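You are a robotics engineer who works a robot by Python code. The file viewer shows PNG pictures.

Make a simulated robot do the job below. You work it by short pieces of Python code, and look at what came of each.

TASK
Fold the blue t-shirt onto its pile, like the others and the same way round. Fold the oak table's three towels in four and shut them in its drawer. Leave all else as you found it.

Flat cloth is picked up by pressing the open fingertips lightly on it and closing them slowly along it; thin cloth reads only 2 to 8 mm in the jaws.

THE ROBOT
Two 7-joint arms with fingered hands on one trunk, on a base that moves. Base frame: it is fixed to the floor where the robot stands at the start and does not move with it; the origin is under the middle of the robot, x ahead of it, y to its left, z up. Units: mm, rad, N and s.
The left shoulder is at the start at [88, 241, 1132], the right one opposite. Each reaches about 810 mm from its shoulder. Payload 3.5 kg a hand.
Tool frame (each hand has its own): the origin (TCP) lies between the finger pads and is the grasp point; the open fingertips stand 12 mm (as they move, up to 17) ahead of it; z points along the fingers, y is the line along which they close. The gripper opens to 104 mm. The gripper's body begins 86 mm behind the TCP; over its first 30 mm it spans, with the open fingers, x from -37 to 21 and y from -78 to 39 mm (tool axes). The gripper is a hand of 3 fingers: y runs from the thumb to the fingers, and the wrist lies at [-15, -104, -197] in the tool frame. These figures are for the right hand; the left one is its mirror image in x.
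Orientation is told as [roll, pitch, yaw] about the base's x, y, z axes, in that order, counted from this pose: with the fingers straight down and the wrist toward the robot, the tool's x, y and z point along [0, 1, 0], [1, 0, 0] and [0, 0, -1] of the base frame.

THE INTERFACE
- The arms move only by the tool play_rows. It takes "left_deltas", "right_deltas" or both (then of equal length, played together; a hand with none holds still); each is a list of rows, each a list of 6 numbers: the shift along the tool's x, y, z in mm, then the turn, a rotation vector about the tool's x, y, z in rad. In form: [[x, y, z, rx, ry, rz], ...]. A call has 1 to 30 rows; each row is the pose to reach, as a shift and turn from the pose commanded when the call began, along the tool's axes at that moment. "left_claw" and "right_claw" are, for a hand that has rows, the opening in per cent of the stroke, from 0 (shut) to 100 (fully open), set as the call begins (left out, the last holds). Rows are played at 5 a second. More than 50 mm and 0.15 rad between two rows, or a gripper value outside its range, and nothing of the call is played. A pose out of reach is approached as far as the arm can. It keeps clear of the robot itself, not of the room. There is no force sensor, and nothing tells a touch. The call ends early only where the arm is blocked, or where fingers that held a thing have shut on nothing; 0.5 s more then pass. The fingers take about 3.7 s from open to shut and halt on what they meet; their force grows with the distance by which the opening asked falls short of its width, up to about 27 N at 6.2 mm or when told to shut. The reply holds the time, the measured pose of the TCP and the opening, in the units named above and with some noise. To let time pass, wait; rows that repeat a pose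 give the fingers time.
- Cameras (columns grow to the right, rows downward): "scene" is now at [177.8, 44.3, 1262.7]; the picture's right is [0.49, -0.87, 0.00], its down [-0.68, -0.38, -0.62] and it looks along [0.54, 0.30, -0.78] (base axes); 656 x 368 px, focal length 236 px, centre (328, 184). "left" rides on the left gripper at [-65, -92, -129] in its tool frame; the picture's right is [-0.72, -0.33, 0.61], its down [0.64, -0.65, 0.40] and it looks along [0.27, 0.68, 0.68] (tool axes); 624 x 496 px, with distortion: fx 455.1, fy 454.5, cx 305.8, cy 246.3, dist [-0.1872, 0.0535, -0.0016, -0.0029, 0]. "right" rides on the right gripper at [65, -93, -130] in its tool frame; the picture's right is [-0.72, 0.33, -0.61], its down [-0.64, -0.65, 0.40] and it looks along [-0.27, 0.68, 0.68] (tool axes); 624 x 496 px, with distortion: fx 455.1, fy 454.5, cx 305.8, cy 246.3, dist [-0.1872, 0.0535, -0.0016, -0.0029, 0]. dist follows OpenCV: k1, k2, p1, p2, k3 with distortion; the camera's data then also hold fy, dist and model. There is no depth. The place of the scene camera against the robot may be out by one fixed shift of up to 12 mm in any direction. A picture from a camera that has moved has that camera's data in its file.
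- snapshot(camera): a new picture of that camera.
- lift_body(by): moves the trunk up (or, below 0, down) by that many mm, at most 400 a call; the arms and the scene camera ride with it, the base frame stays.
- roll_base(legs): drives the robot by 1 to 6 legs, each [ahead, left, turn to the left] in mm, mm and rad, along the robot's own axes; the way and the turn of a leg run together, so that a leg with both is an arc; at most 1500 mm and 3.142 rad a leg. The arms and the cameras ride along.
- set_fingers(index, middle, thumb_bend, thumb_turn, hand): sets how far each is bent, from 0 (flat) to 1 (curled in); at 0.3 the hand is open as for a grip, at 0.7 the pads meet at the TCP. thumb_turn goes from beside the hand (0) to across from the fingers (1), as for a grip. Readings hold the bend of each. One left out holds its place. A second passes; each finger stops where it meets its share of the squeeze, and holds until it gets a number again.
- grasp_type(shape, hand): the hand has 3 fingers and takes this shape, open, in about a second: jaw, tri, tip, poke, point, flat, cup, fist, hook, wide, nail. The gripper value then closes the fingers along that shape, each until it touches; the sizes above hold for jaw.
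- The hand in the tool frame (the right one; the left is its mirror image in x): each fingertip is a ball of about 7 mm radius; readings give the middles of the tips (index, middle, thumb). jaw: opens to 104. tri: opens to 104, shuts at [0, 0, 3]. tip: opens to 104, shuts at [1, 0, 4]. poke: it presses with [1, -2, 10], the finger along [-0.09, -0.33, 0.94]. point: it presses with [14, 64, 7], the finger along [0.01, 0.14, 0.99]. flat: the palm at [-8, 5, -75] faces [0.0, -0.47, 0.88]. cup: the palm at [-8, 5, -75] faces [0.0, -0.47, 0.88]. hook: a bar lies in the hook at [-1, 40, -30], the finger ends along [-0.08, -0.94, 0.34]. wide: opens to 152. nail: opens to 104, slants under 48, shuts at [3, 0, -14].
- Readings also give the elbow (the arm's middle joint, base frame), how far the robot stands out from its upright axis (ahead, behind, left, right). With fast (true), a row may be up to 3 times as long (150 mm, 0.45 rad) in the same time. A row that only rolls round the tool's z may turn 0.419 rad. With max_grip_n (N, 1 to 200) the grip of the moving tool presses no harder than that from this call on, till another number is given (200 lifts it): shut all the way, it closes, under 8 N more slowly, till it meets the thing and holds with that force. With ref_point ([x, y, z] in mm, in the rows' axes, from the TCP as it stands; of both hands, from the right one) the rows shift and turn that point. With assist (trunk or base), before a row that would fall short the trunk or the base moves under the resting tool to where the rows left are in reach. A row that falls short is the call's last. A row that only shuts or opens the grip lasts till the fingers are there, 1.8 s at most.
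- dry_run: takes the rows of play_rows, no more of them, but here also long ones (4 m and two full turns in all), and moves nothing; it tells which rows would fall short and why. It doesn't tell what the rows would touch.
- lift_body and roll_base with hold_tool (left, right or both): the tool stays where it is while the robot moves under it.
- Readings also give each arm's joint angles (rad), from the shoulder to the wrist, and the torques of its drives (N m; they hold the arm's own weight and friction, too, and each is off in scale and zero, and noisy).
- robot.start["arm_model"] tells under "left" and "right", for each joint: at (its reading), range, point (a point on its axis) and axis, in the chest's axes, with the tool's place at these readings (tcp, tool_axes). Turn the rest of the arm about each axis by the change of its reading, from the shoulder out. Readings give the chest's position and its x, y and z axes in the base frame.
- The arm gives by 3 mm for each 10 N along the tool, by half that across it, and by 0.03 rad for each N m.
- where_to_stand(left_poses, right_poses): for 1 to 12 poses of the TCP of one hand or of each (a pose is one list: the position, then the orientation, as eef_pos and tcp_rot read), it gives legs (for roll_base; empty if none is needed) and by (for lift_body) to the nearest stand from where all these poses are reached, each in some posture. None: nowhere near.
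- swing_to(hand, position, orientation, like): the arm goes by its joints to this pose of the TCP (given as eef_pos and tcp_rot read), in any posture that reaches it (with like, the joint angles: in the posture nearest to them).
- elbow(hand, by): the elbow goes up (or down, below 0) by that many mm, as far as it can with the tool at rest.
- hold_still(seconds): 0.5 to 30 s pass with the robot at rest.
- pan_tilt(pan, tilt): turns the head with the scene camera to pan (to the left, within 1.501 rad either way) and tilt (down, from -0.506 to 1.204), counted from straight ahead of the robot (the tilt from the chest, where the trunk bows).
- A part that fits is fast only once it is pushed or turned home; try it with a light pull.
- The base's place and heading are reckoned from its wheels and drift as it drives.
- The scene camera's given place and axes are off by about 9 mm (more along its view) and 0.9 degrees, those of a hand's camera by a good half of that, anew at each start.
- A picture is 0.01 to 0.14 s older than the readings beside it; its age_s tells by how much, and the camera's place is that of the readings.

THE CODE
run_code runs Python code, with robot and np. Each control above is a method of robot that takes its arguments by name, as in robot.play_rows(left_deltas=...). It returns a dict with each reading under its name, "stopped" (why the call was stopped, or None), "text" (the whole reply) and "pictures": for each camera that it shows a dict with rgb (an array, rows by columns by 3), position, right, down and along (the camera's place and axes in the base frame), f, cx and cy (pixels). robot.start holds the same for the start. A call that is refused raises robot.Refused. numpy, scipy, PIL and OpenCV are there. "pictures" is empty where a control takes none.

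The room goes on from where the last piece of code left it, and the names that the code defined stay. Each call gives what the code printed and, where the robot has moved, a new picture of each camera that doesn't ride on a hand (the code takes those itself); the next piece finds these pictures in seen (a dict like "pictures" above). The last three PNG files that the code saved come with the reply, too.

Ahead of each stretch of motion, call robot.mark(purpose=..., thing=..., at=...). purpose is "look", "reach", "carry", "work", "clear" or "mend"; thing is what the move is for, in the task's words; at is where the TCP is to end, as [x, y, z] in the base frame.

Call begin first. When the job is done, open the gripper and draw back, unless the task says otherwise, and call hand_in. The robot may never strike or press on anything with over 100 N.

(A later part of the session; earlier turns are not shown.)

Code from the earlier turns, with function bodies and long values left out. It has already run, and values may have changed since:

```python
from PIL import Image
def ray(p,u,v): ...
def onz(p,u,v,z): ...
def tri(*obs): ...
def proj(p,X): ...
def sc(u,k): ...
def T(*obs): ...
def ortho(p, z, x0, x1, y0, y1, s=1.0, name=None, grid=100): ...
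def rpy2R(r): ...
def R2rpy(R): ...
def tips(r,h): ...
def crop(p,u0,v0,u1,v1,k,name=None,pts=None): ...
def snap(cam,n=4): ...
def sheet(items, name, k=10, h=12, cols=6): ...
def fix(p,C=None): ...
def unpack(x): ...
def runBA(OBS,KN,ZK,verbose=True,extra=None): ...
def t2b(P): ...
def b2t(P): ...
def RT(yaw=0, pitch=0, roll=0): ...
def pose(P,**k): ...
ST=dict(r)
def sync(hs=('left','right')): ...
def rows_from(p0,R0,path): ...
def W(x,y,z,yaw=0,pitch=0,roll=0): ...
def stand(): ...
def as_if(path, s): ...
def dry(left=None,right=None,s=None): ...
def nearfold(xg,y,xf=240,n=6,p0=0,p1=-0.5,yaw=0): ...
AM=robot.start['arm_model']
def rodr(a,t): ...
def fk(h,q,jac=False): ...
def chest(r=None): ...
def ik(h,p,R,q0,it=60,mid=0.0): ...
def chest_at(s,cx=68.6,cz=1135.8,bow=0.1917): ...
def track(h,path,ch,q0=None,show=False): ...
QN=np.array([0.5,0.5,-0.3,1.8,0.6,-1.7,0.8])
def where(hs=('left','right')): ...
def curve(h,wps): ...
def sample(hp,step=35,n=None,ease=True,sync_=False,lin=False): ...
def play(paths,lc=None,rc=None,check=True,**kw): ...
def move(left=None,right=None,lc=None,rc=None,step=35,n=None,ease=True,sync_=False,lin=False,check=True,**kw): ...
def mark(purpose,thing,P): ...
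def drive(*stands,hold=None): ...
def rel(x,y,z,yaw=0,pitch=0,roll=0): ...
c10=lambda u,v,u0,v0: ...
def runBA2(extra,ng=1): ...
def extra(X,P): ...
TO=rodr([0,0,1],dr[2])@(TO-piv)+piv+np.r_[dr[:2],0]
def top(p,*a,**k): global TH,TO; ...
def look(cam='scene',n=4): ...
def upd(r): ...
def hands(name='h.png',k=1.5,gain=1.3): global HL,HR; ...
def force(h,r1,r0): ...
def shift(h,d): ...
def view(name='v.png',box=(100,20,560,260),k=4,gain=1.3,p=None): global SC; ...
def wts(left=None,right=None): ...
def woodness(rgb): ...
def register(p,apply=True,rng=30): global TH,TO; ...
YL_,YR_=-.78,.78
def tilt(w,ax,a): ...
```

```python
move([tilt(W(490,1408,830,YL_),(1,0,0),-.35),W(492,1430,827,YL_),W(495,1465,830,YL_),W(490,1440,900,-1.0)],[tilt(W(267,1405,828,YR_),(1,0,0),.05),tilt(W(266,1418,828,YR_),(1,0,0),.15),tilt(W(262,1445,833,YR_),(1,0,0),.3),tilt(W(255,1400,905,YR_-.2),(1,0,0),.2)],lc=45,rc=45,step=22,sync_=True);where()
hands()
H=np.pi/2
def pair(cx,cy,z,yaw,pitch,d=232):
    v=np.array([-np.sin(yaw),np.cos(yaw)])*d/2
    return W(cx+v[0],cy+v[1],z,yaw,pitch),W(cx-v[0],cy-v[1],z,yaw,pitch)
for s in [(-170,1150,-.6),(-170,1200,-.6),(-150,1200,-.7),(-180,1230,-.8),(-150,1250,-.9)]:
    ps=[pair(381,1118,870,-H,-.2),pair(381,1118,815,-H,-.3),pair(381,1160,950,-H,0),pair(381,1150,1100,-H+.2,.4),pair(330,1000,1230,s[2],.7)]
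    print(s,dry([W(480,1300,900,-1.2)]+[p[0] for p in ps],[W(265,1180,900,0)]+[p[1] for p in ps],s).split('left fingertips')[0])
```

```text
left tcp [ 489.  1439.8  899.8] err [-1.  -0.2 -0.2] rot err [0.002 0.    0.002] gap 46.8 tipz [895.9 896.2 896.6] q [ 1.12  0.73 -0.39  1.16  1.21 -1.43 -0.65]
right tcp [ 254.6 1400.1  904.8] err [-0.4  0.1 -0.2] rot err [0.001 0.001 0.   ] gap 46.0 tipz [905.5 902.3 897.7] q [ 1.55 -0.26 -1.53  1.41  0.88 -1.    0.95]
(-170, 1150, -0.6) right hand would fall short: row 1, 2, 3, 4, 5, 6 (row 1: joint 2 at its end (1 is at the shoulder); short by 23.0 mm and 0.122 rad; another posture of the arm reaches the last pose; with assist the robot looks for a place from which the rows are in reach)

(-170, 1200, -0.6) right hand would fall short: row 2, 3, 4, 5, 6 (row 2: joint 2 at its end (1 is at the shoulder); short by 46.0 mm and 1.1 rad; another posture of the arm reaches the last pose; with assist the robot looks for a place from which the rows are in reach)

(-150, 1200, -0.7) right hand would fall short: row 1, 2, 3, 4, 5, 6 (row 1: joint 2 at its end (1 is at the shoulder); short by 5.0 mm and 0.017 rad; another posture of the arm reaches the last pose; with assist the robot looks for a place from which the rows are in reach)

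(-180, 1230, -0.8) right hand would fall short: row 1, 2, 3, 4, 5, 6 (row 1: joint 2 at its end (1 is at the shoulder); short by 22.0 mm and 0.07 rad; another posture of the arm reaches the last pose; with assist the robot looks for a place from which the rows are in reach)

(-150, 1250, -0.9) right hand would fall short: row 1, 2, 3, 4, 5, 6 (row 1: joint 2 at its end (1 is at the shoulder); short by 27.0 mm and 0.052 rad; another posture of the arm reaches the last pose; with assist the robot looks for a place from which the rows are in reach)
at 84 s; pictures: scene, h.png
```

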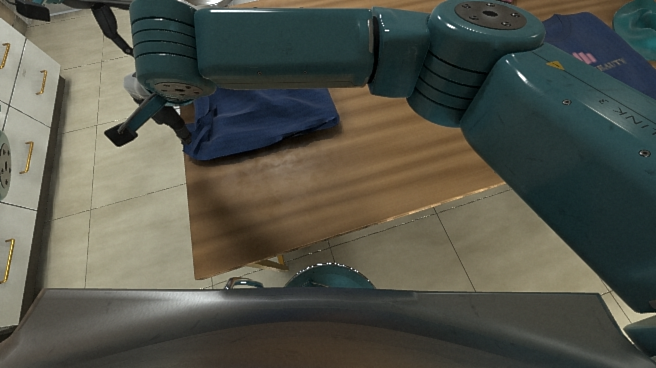

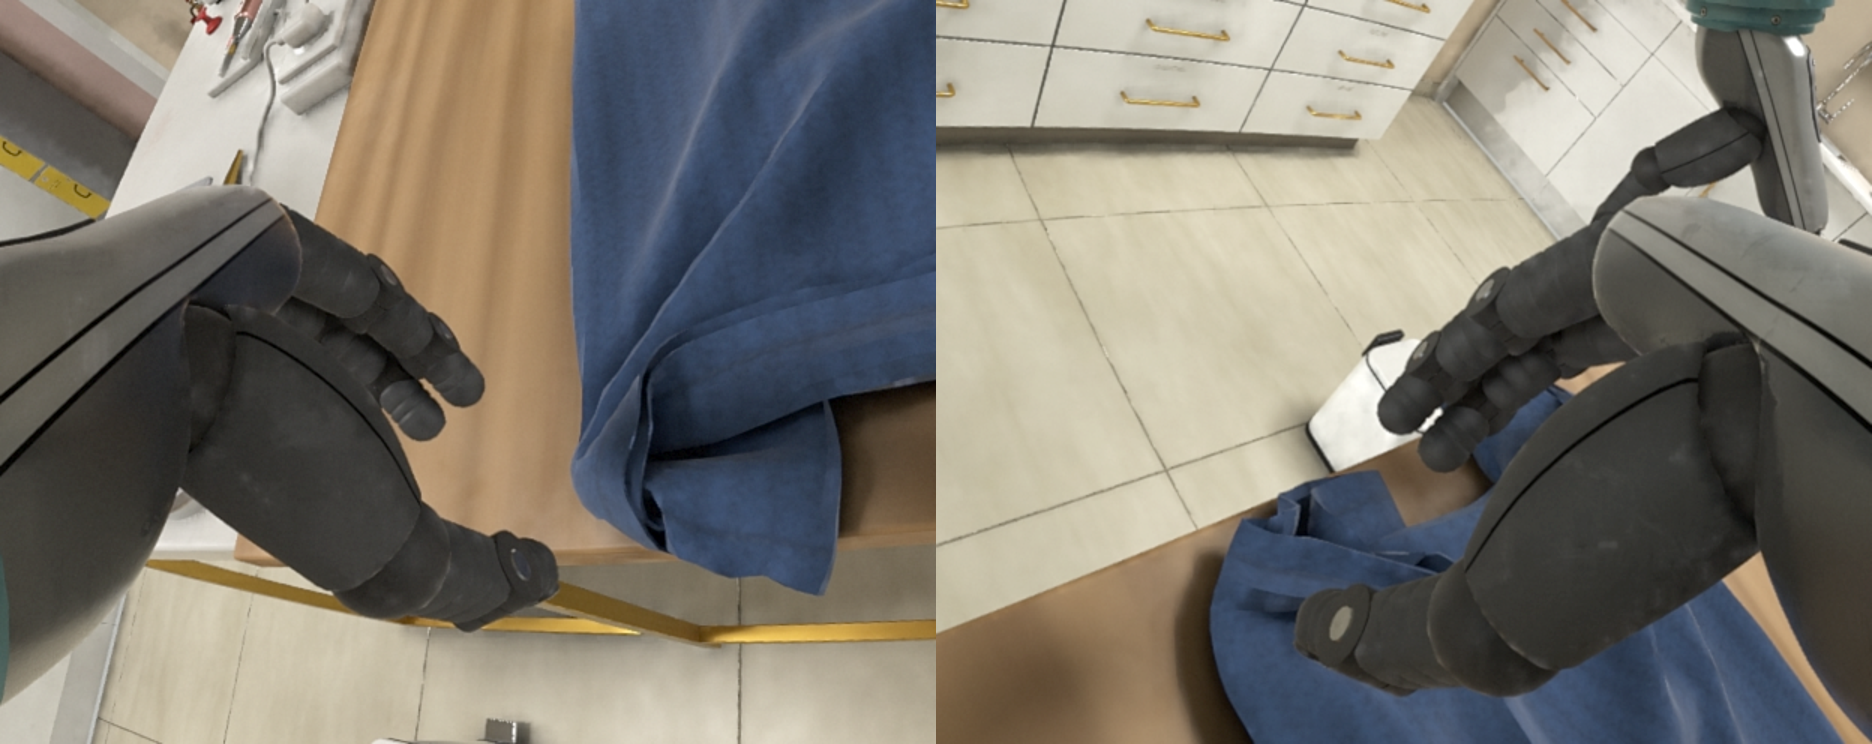

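```python
rng=np.random.default_rng(0)
def margin(h,q): m=AM[h];return np.minimum(q-m['lo'],m['hi']-q)
def sols(h,w,ch,n=12):
    c,Rc=ch;out=[]
    for i in range(n):
        q0=QN+rng.normal(0,.6,7) if i else np.array(ST[h+'_joint angles'])
        q,e=ik(h,Rc.T@(w[0]-c),Rc.T@w[1],np.clip(q0,AM[h]['lo'],AM[h]['hi']),mid=.3,it=40)
        if e<1.5 and not any(abs(q-o).max()<.3 for o in out):out.append(q)
    return out
for s in [(-170,1150,-.6),(-170,1100,-.5),(-150,1200,-.7),(-150,1250,-.9),(-130,1150,-.7),(-130,1200,-.9)]:
    ch=chest_at(s);l,r_=pair(381,1118,815,-H,-.25)
    print(s)
    for h,w in(('left',l),('right',r_)):
        for q in sols(h,w,ch,5):print('  ',h,q.round(2),margin(h,q).min().round(2),b2t(ch[1]@fk(h,q,True)[3][3]+ch[0]).round())
```

```text
(-170, 1150, -0.6)
   left [ 1.1   0.81 -0.76  1.27  1.32 -1.4  -0.73] 0.61 [ 309. 1362. 1011.]
(-170, 1100, -0.5)
   left [ 1.14  0.76 -0.79  1.22  1.34 -1.42 -0.83] 0.59 [ 291. 1341. 1012.]
   left [ 1.29  0.83 -1.09  1.22  1.52 -1.28 -0.81] 0.72 [ 300. 1353. 1043.]
(-150, 1200, -0.7)
   left [ 1.01  0.89 -0.72  1.42  1.31 -1.37 -0.57] 0.64 [ 342. 1391. 1008.]
(-150, 1250, -0.9)
   left [ 0.8   1.08 -0.55  1.52  1.35 -1.3  -0.48] 0.7 [ 364. 1407. 1019.]
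(-130, 1150, -0.7)
   left [ 0.84  1.05 -0.62  1.61  1.37 -1.33 -0.56] 0.67 [ 346. 1395. 1015.]
   left [ 1.18 -0.26  1.14  1.61 -0.62 -1.97 -1.9 ] 0.04 [ 255. 1072.  979.]
(-130, 1200, -0.9)
   left [ 0.5   1.25 -0.36  1.7   1.44 -1.21 -0.46] 0.79 [ 370. 1412. 1040.]
   left [ 1.46  1.42 -1.56  1.7   1.66 -0.93 -0.46] 0.81 [ 387. 1408. 1110.]
at 84 s; pictures: none, as the robot has not moved
```

```python
QR=np.array([1.2,0.2,-1.0,1.6,0.5,-1.6,2.0])
for s in [(-220,1270,-.31),(-150,1250,-.3),(-130,1220,-.3),(-130,1250,-.45),(-150,1280,-.45),(-130,1200,-.15)]:
    ch=chest_at(s);c,Rc=ch;print(s)
    for yaw in (-H,-1.3):
        for h,w,q0 in(('left',W(497,1118,815,yaw,-.2),ST['left_joint angles']),('right',W(265,1118,815,yaw,-.2),QR)):
            q,e=ik(h,Rc.T@(w[0]-c),Rc.T@w[1],q0,mid=.3);print('  ',round(yaw,2),h,round(e),q.round(2),margin(h,q).min().round(2),b2t(Rc@fk(h,q,True)[3][3]+c).round())
```

```text
(-220, 1270, -0.31)
   -1.57 left 102 [ 1.52 -0.13 -0.83  0.15  1.1  -1.24 -1.12] 0.12 [ 198. 1327. 1081.]
   -1.57 right 0 [ 1.45 -0.03 -1.5   1.28  1.   -1.93  2.52] 0.08 [  75.  963. 1042.]
   -1.3 left 88 [ 1.45 -0.06 -0.84  0.36  0.99 -1.2  -0.73] 0.33 [ 203. 1346. 1058.]
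   -1.3 right 0 [ 1.41  0.02 -1.47  1.39  0.88 -1.9   2.28] 0.11 [  69.  948. 1032.]
(-150, 1250, -0.3)
   -1.57 left 3 [ 1.54 -0.15 -0.75  0.12  1.11 -1.23 -1.13] 0.08 [ 265. 1305. 1087.]
   -1.57 right 0 [ 1.54  0.04 -1.67  1.62  1.22 -1.91  2.86] 0.1 [ 149.  922. 1061.]
   -1.3 left 0 [ 1.39  0.04 -0.91  0.64  1.08 -1.23 -0.58] 0.44 [ 277. 1359. 1037.]
   -1.3 right 0 [ 1.51  0.08 -1.65  1.71  1.09 -1.89  2.62] 0.11 [ 144.  911. 1055.]
(-130, 1220, -0.3)
   -1.57 left 0 [ 1.34  0.17 -0.94  0.84  1.21 -1.33 -0.79] 0.57 [ 302. 1367. 1024.]
   -1.57 right 0 [ 1.56 -0.03 -1.71  1.64  1.28 -1.9   2.96] 0.04 [ 175.  914. 1067.]
   -1.3 left 0 [ 1.3   0.22 -0.96  0.99  1.1  -1.28 -0.43] 0.62 [ 301. 1384. 1012.]
   -1.3 right 0 [ 1.54  0.   -1.71  1.72  1.16 -1.88  2.73] 0.12 [ 172.  904. 1063.]
(-130, 1250, -0.45)
   -1.57 left 0 [ 1.27  0.37 -0.91  1.05  1.21 -1.34 -0.65] 0.67 [ 329. 1392. 1010.]
   -1.57 right 0 [ 1.52 -0.12 -1.67  1.54  1.17 -1.91  2.78] 0.09 [ 131.  929. 1057.]
   -1.3 left 0 [ 1.23  0.4  -0.92  1.18  1.08 -1.3  -0.3 ] 0.7 [ 327. 1405. 1002.]
   -1.3 right 0 [ 1.49 -0.08 -1.65  1.63  1.05 -1.9   2.54] 0.11 [ 126.  917. 1049.]
(-150, 1280, -0.45)
   -1.57 left 0 [ 1.35  0.2  -0.87  0.74  1.17 -1.31 -0.79] 0.6 [ 305. 1370. 1029.]
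   -1.57 right 0 [ 1.51 -0.06 -1.64  1.5   1.13 -1.9   2.67] 0.11 [ 106.  942. 1056.]
   -1.3 left 0 [ 1.3   0.26 -0.9   0.91  1.06 -1.27 -0.41] 0.66 [ 305. 1389. 1017.]
   -1.3 right 0 [ 1.45 -0.02 -1.59  1.59  0.97 -1.91  2.41] 0.1 [  98.  930. 1040.]
(-130, 1200, -0.15)
   -1.57 left 0 [ 1.48 -0.18 -0.85  0.28  1.16 -1.28 -1.1 ] 0.22 [ 265. 1307. 1070.]
   -1.57 right 28 [ 1.46  0.11 -1.6   1.7   1.22 -1.98  2.97] 0.03 [ 207.  903. 1041.]
   -1.3 left 0 [ 1.38 -0.03 -0.97  0.68  1.11 -1.25 -0.62] 0.37 [ 270. 1350. 1035.]
   -1.3 right 0 [ 1.55  0.12 -1.71  1.83  1.21 -1.9   2.88] 0.11 [ 212.  898. 1065.]
at 84 s; pictures: none, as the robot has not moved
```

```python
print('bin',b2t(onz(fix(SC),sc(500,3),sc(290,3),0)))
def seq(s,yr=-H):
    ps=[(W(497,1118,870,-H,-.15),W(265,1118,870,yr,-.15)),(W(497,1118,815,-H,-.2),W(265,1118,815,yr,-.2)),(W(497,1140,900,-H,-.1),W(265,1140,900,yr,-.1)),(W(497,1150,1000,-H,.1),W(265,1150,1000,yr,.1))]
    for t in (.33,.66,1):
        yw=-H+(s[2]+H)*t;cx=381+(s[0]+560*np.cos(s[2])-381)*t;cy=1150+(s[1]+560*np.sin(s[2])-1150)*t
        l,r_=pair(cx,cy,1000+230*t**.6,yw,.1+.6*t);ps.append((l,(r_[0],RT(yw+(yr+H)*(1-t),.1+.6*t))))
    return ps
for s in [(-130,1200,-.3),(-140,1210,-.4),(-140,1210,-.25)]:
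  for yr in (-H,-1.3):
    ps=seq(s,yr)
    print(s,yr,dry([W(480,1350,900,-1.2),W(490,1200,900,-1.4)]+[p[0] for p in ps],[W(255,1250,900,0),W(260,1150,900,-.8)]+[p[1] for p in ps],s).split('left fingertips')[0])
```

```text
bin [1372.3149 1929.508     0.    ]
(-130, 1200, -0.3) -1.5707963267948966 right hand would fall short: row 6 (row 6: joint 2, 6 at its end (1 is at the shoulder); short by 11.0 mm and 0.017 rad; another posture of the arm reaches the last pose; with assist the robot looks for a place from which the rows are in reach)

(-130, 1200, -0.3) -1.3 every row is in reach

(-140, 1210, -0.4) -1.5707963267948966 right hand would fall short: row 6, 7 (row 6: joint 2, 6 at its end (1 is at the shoulder); short by 64.0 mm and 0.157 rad; another posture of the arm reaches the last pose; with assist the robot looks for a place from which the rows are in reach)

(-140, 1210, -0.4) -1.3 right hand would fall short: row 6 (row 6: joint 2, 6 at its end (1 is at the shoulder); short by 22.0 mm and 0.052 rad; another posture of the arm reaches the last pose; with assist the robot looks for a place from which the rows are in reach)

(-140, 1210, -0.25) -1.5707963267948966 every row is in reach

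(-140, 1210, -0.25) -1.3 every row is in reach
at 84 s; pictures: scene
```

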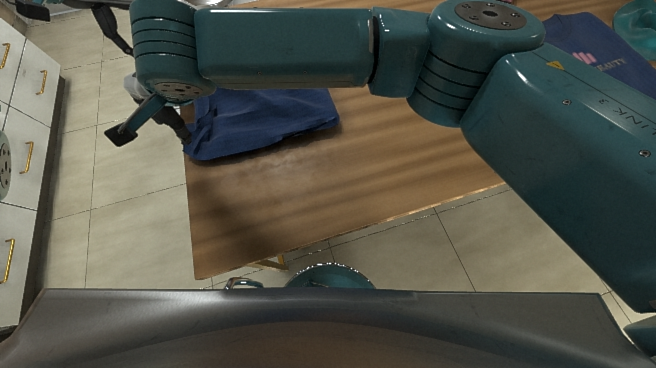

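```python
mark('reach','blue t-shirt',[497,1118,815])
drive((-140,1210,-.25))
move([W(520,1250,900,-1.3),W(497,1125,880,-H,-.15)],[W(280,1220,900,-.3),W(265,1125,880,-1.4,-.15)],step=40,sync_=True)
view(box=(0,0,656,300),k=3);register(SC);sync();where();top(SC,812,150,600,1000,1500,2,'o1.png',grid=50,gain=1.3)
HL=look('left');HR=look('right')
I=Image.new('RGB',(1800,1000))
for i,p in enumerate((HL,HR)): I.paste(top(p,810,150,650,950,1400,2,grid=50,gain=1.3),(900*i,0))
I.save('o0.png')
```

```text
stand [-141.079 1206.534   -0.25 ]
reg [1.3623 1.4627 0.0039] {'far': (2, 2.2), 'near': (33, 0.1), 'left': (21, 0.1)}
left tcp [ 495.3 1122.9  880.2] err [0. 0. 0.] rot err [0. 0. 0.] gap 46.8 tipz [872.  872.4 881.7] q [ 1.4   0.1  -0.73  0.81  1.11 -1.49 -0.86]
right tcp [ 263.8 1123.4  880.4] err [0. 0. 0.] rot err [0. 0. 0.] gap 46.0 tipz [872.4 872.1 881.5] q [ 1.72 -0.05 -1.66  1.67  1.39 -1.96  2.87]
at 90 s; pictures: scene, v.png, o1.png, o0.png
```

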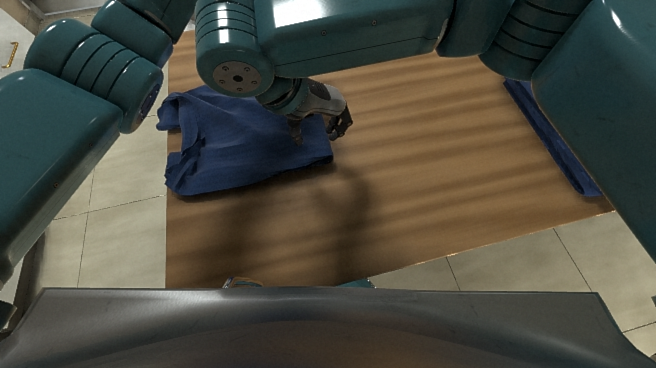

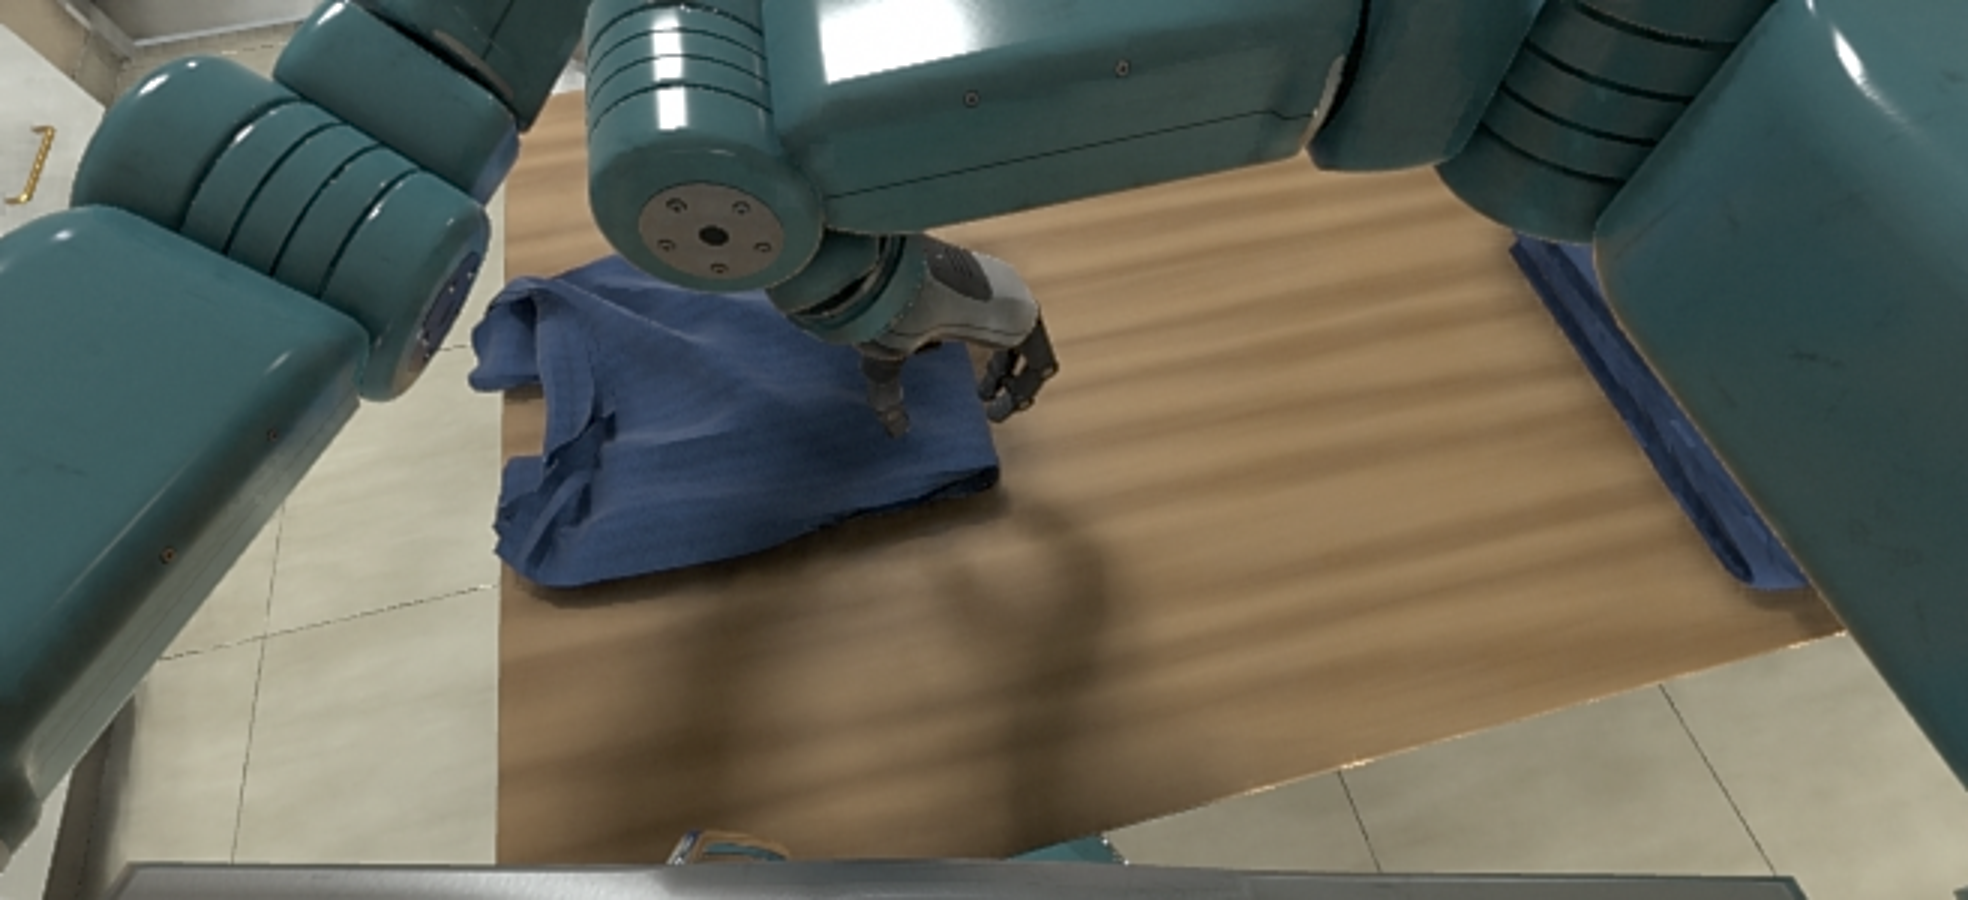

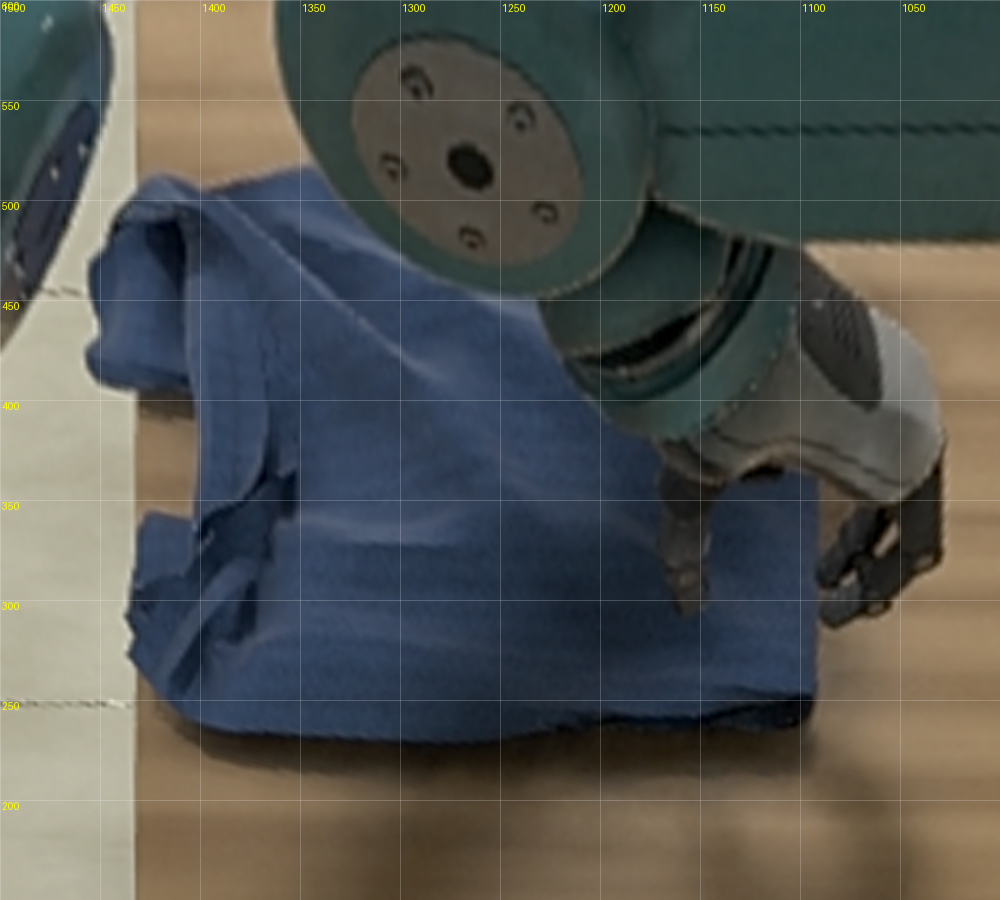

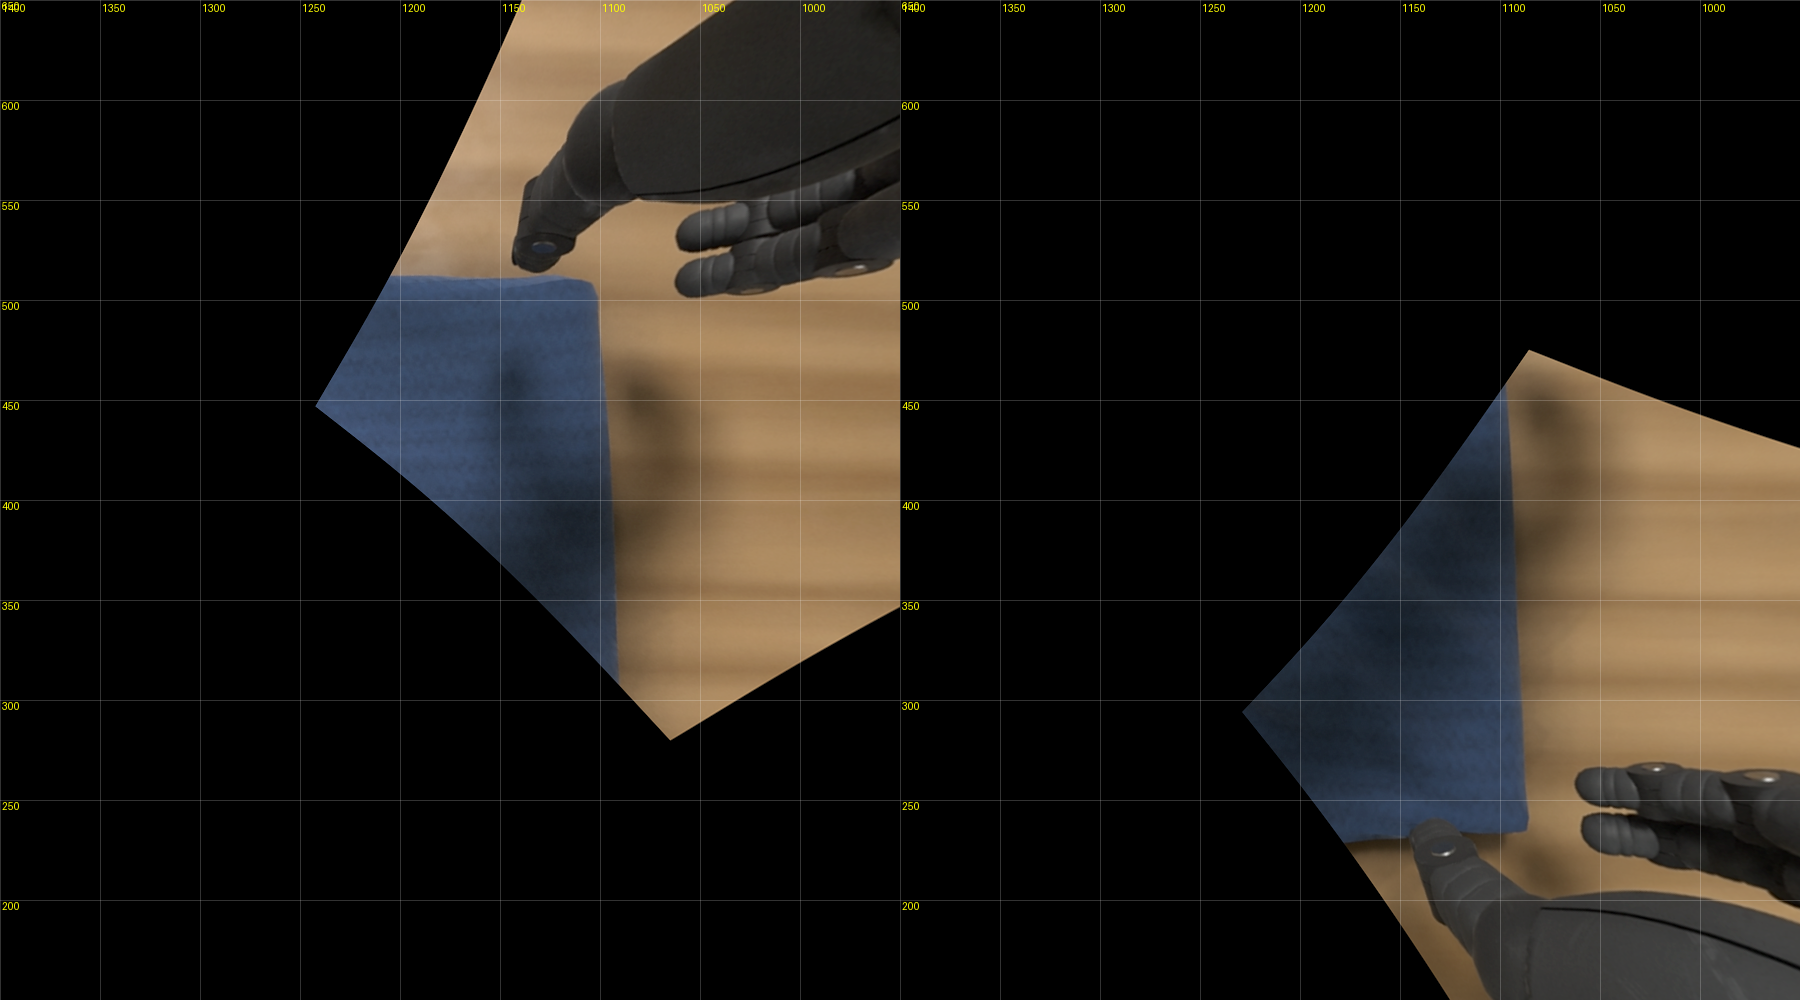

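```python
base=dict(ST)
move([W(488,1123,830,-H,-.14),W(488,1123,815,-H,-.14)],[W(264,1112,830,-1.4,-.14),W(264,1112,815,-1.4,-.14)],step=15,sync_=True)
where();print([force(h,ST,base).round(1) for h in('left','right')]);print(b2t(tips(ST,'left')),b2t(tips(ST,'right')))
hands()
```

```text
left tcp [ 487.9 1122.9  816.4] err [-0.1 -0.1  1.4] rot err [0.001 0.003 0.004] gap 47.2 tipz [808.4 808.8 817.7] q [ 1.29  0.1  -0.74  0.78  1.09 -1.38 -0.92]
right tcp [ 263.5 1112.2  816. ] err [-0.5  0.2  1. ] rot err [ 0.001 -0.002 -0.003] gap 46.8 tipz [808.2 808.  816.8] q [ 1.57 -0.03 -1.74  1.64  1.22 -1.91  2.84]
[array([-0.2, -0.7, -5.6]), array([-1.2, -0.6, -3.1])]
[[ 481.9221 1093.8225  808.4241]
 [ 498.6237 1094.294   808.8385]
 [ 488.2992 1155.2059  817.6583]] [[ 274.1802 1084.5872  808.2223]
 [ 257.2142 1081.7527  807.9734]
 [ 257.9855 1143.9815  816.8336]]
at 92 s; pictures: scene, h.png
```

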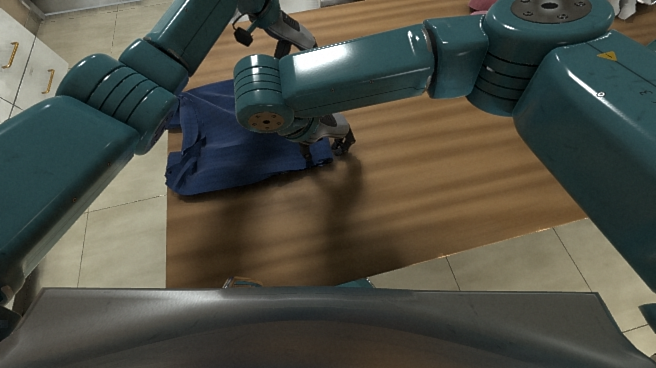

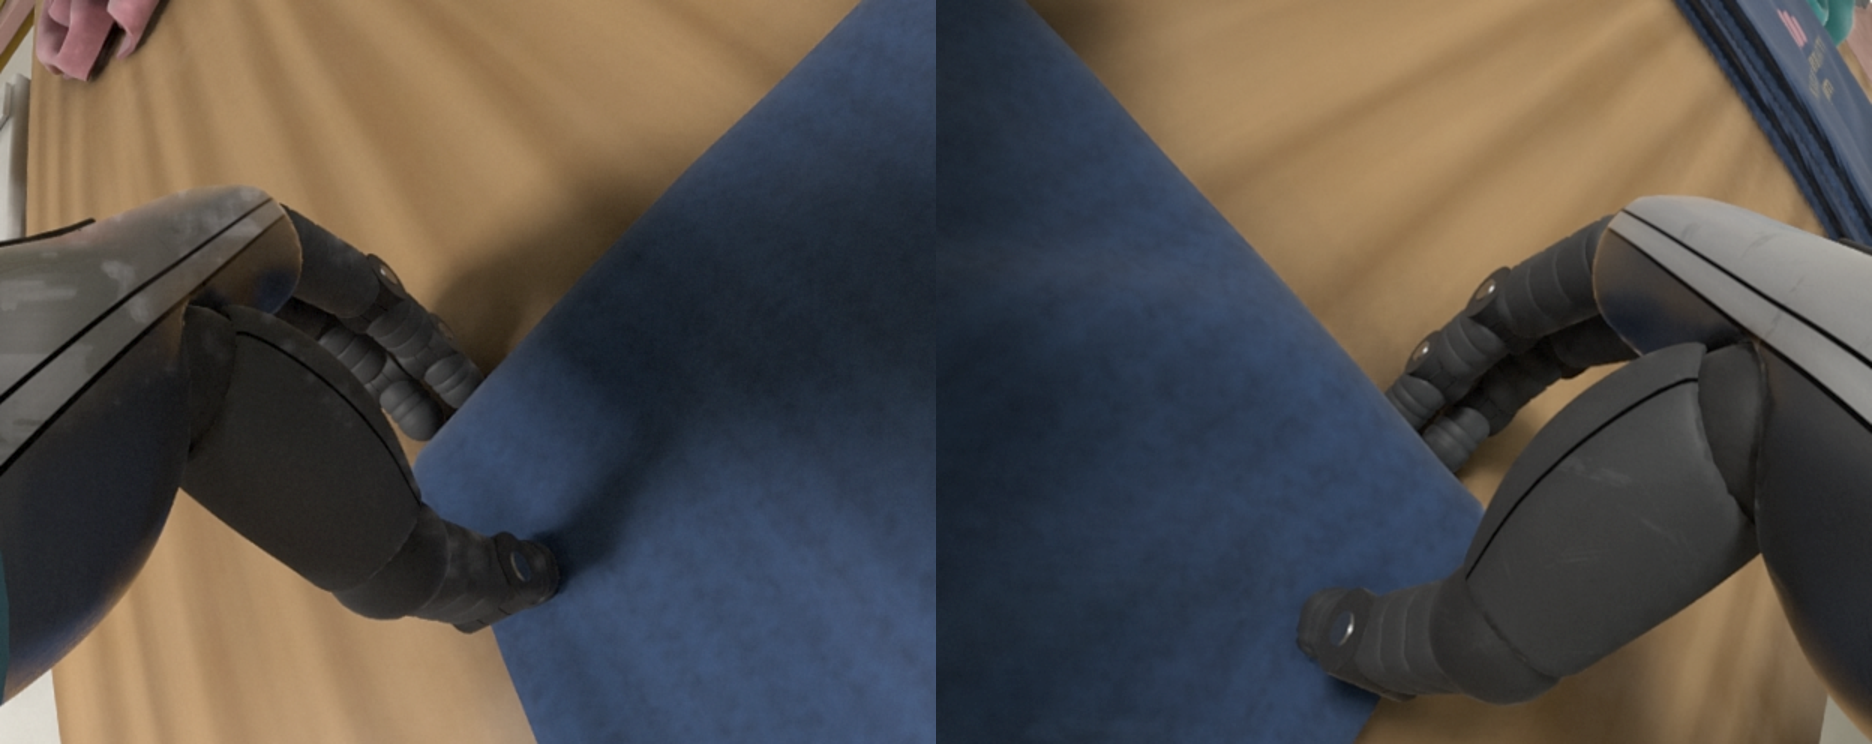

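```python
ts=np.r_[np.linspace(0,1,9)[1:],1,1]
play({'left':[W(488,1123-4*t,815-.7*t,-H,-.14-.05*t) for t in ts],'right':[W(264,1112-3*t,815-.7*t,-1.4,-.14-.04*t) for t in ts]},lc=0,rc=0,check=False)
where();print(ST['left_fingertips'],ST['right_fingertips'])
mark('carry','blue t-shirt',[488,1140,930])
move([W(488,1121,850,-H,-.1),W(488,1140,930,-H+.05,.05)],[W(264,1111,850,-1.38,-.1),W(264,1130,930,-1.3,.05)],step=22,sync_=True)
where();hands();view(box=(0,0,656,300),k=3)
```

```text
left tcp [ 487.8 1119.   815.9] err [-0.2 -0.   1.6] rot err [-0.002 -0.003 -0.002] gap 2.7 tipz [813.5 812.7 816.9] q [ 1.32  0.06 -0.76  0.72  1.06 -1.39 -0.9 ]
right tcp [ 263.8 1110.3  815.7] err [-0.2  1.3  1.4] rot err [ 0.001 -0.    -0.003] gap 0.0 tipz [812.6 812.8 816.1] q [ 1.62 -0.   -1.77  1.67  1.28 -1.83  2.85]
[[-6.8, 0.1, 2.4], [11.9, 0.9, 3.0], [0.2, -20.7, 2.9]] [[5.4, -2.0, 3.5], [-11.8, -0.2, 3.0], [-0.2, -20.8, 3.4]]
left tcp [ 487.9 1140.   929.5] err [-0.1  0.  -0.5] rot err [0.003 0.002 0.001] gap 0.0 tipz [926.4 925.3 926. ] q [ 1.3   0.24 -0.59  1.12  1.2  -1.52 -0.74]
right tcp [ 263.3 1130.5  929.4] err [-0.7  0.5 -0.6] rot err [ 0.003 -0.003 -0.003] gap 0.0 tipz [926.5 925.8 925.1] q [ 1.94 -0.2  -1.75  1.62  1.53 -2.01  2.81]
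at 98 s; pictures: scene, h.png, v.png
```

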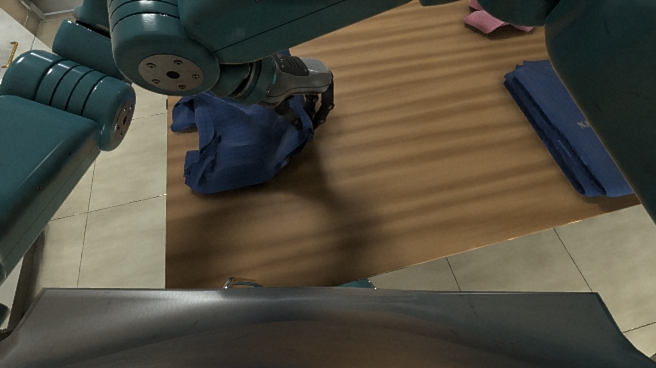

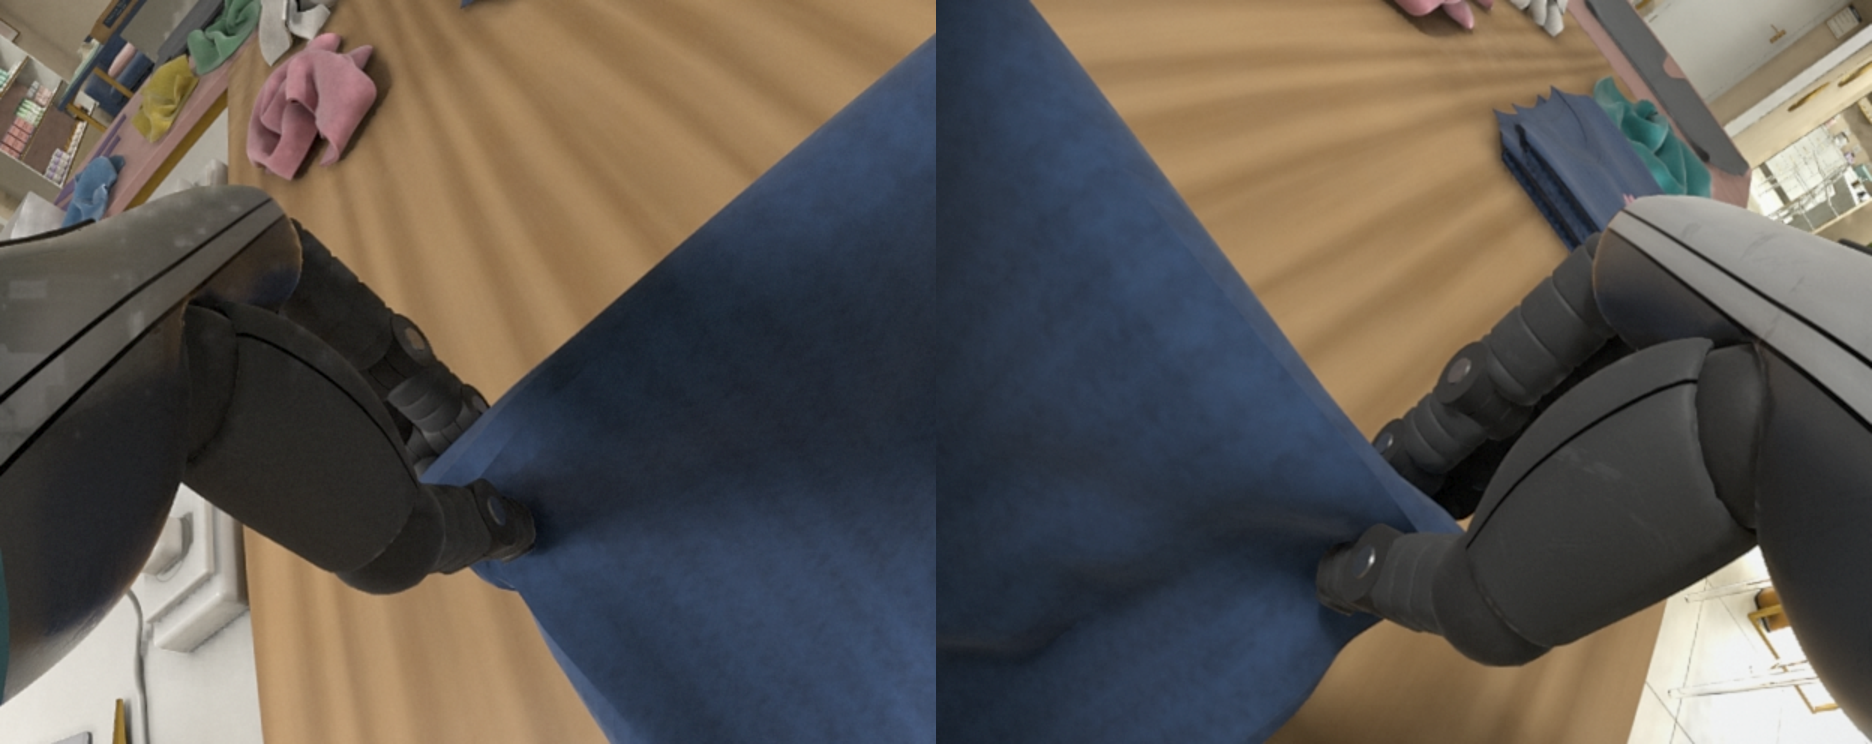

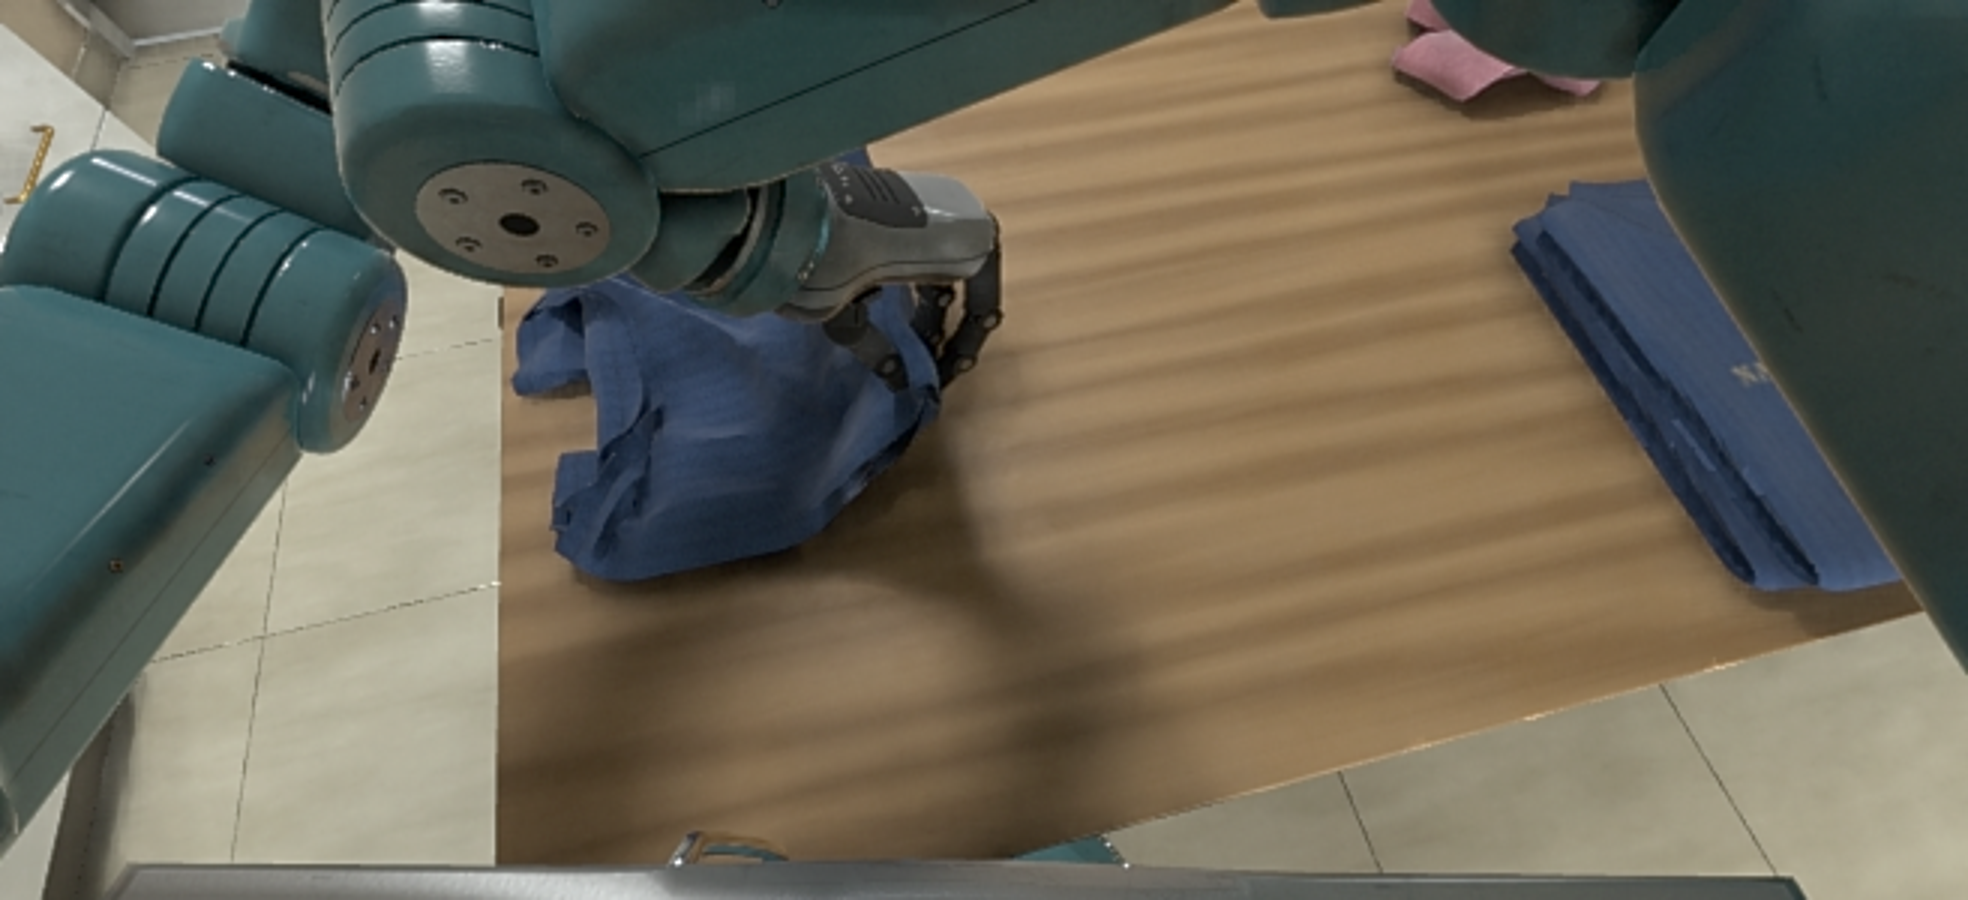

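```python
D=224.6;s=stand()
def liftpath(e):
    ps=[]
    for t in (.2,.4,.6,.8,1):
        y0=-H+.045;yw=y0+(s[2]-y0)*t**e;cx=376+(s[0]+580*np.cos(s[2])-376)*t;cy=1135+(s[1]+580*np.sin(s[2])-1135)*t
        pt=.05+.65*t**.8;l,r_=pair(cx,cy,930+300*(1-(1-t)**1.6),yw,pt,D);ps.append((l,(r_[0],RT(yw+.225*(1-t)+.35*np.sin(np.pi*t),pt))))
    return ps
for e in (2,1.5,1):
    ps=liftpath(e);t=dry([p[0] for p in ps],[p[1] for p in ps]).split('left fingertips')[0];print(e,t)
    if 'every row' in t:break
```

```text
2 every row is in reach
at 101 s; pictures: scene
```

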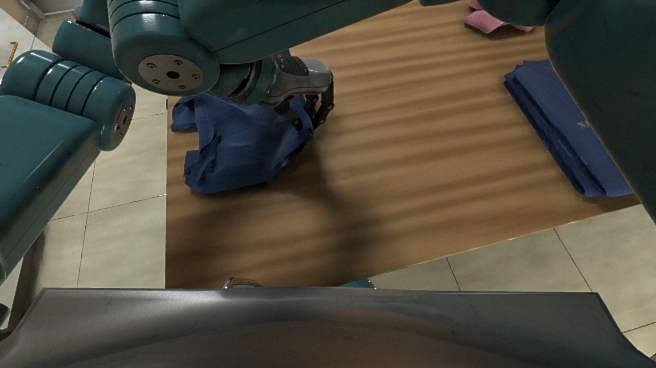

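```python
ps=[]
for t in np.linspace(.1,1,10):
    y0=-H+.045;yw=y0+(s[2]-y0)*t**2;cx=376+(s[0]+580*np.cos(s[2])-376)*t;cy=1135+(s[1]+580*np.sin(s[2])-1135)*t
    pt=.05+.65*t**.8;l,r_=pair(cx,cy,930+300*(1-(1-t)**1.6),yw,pt,D);ps.append((l,(r_[0],RT(yw+.225*(1-t)+.35*np.sin(np.pi*t),pt))))
mark('carry','blue t-shirt',b2t(ps[-1][0][0]))
move([p[0] for p in ps],[p[1] for p in ps],step=30,sync_=True);where()
upd(robot.pan_tilt(pan=0,tilt=0.62))
view(box=(128,0,528,300),k=4);hands()
```

```text
left tcp [ 448.4 1168.5 1230.7] err [ 0.7 -0.7  0.7] rot err [ 0.002  0.005 -0.001] gap 0.0 tipz [1229.  1228.1 1217.4] q [ 1.58  0.27 -0.65  2.01  0.26 -1.87  0.74]
right tcp [ 392.6  952.9 1229.1] err [ 1.4  1.  -0.9] rot err [-0.002  0.001 -0.003] gap 0.0 tipz [1226.4 1226.5 1215.3] q [ 2.57  0.6  -1.86  2.02  0.89 -1.28  1.59]
at 108 s; pictures: scene, v.png, h.png
```

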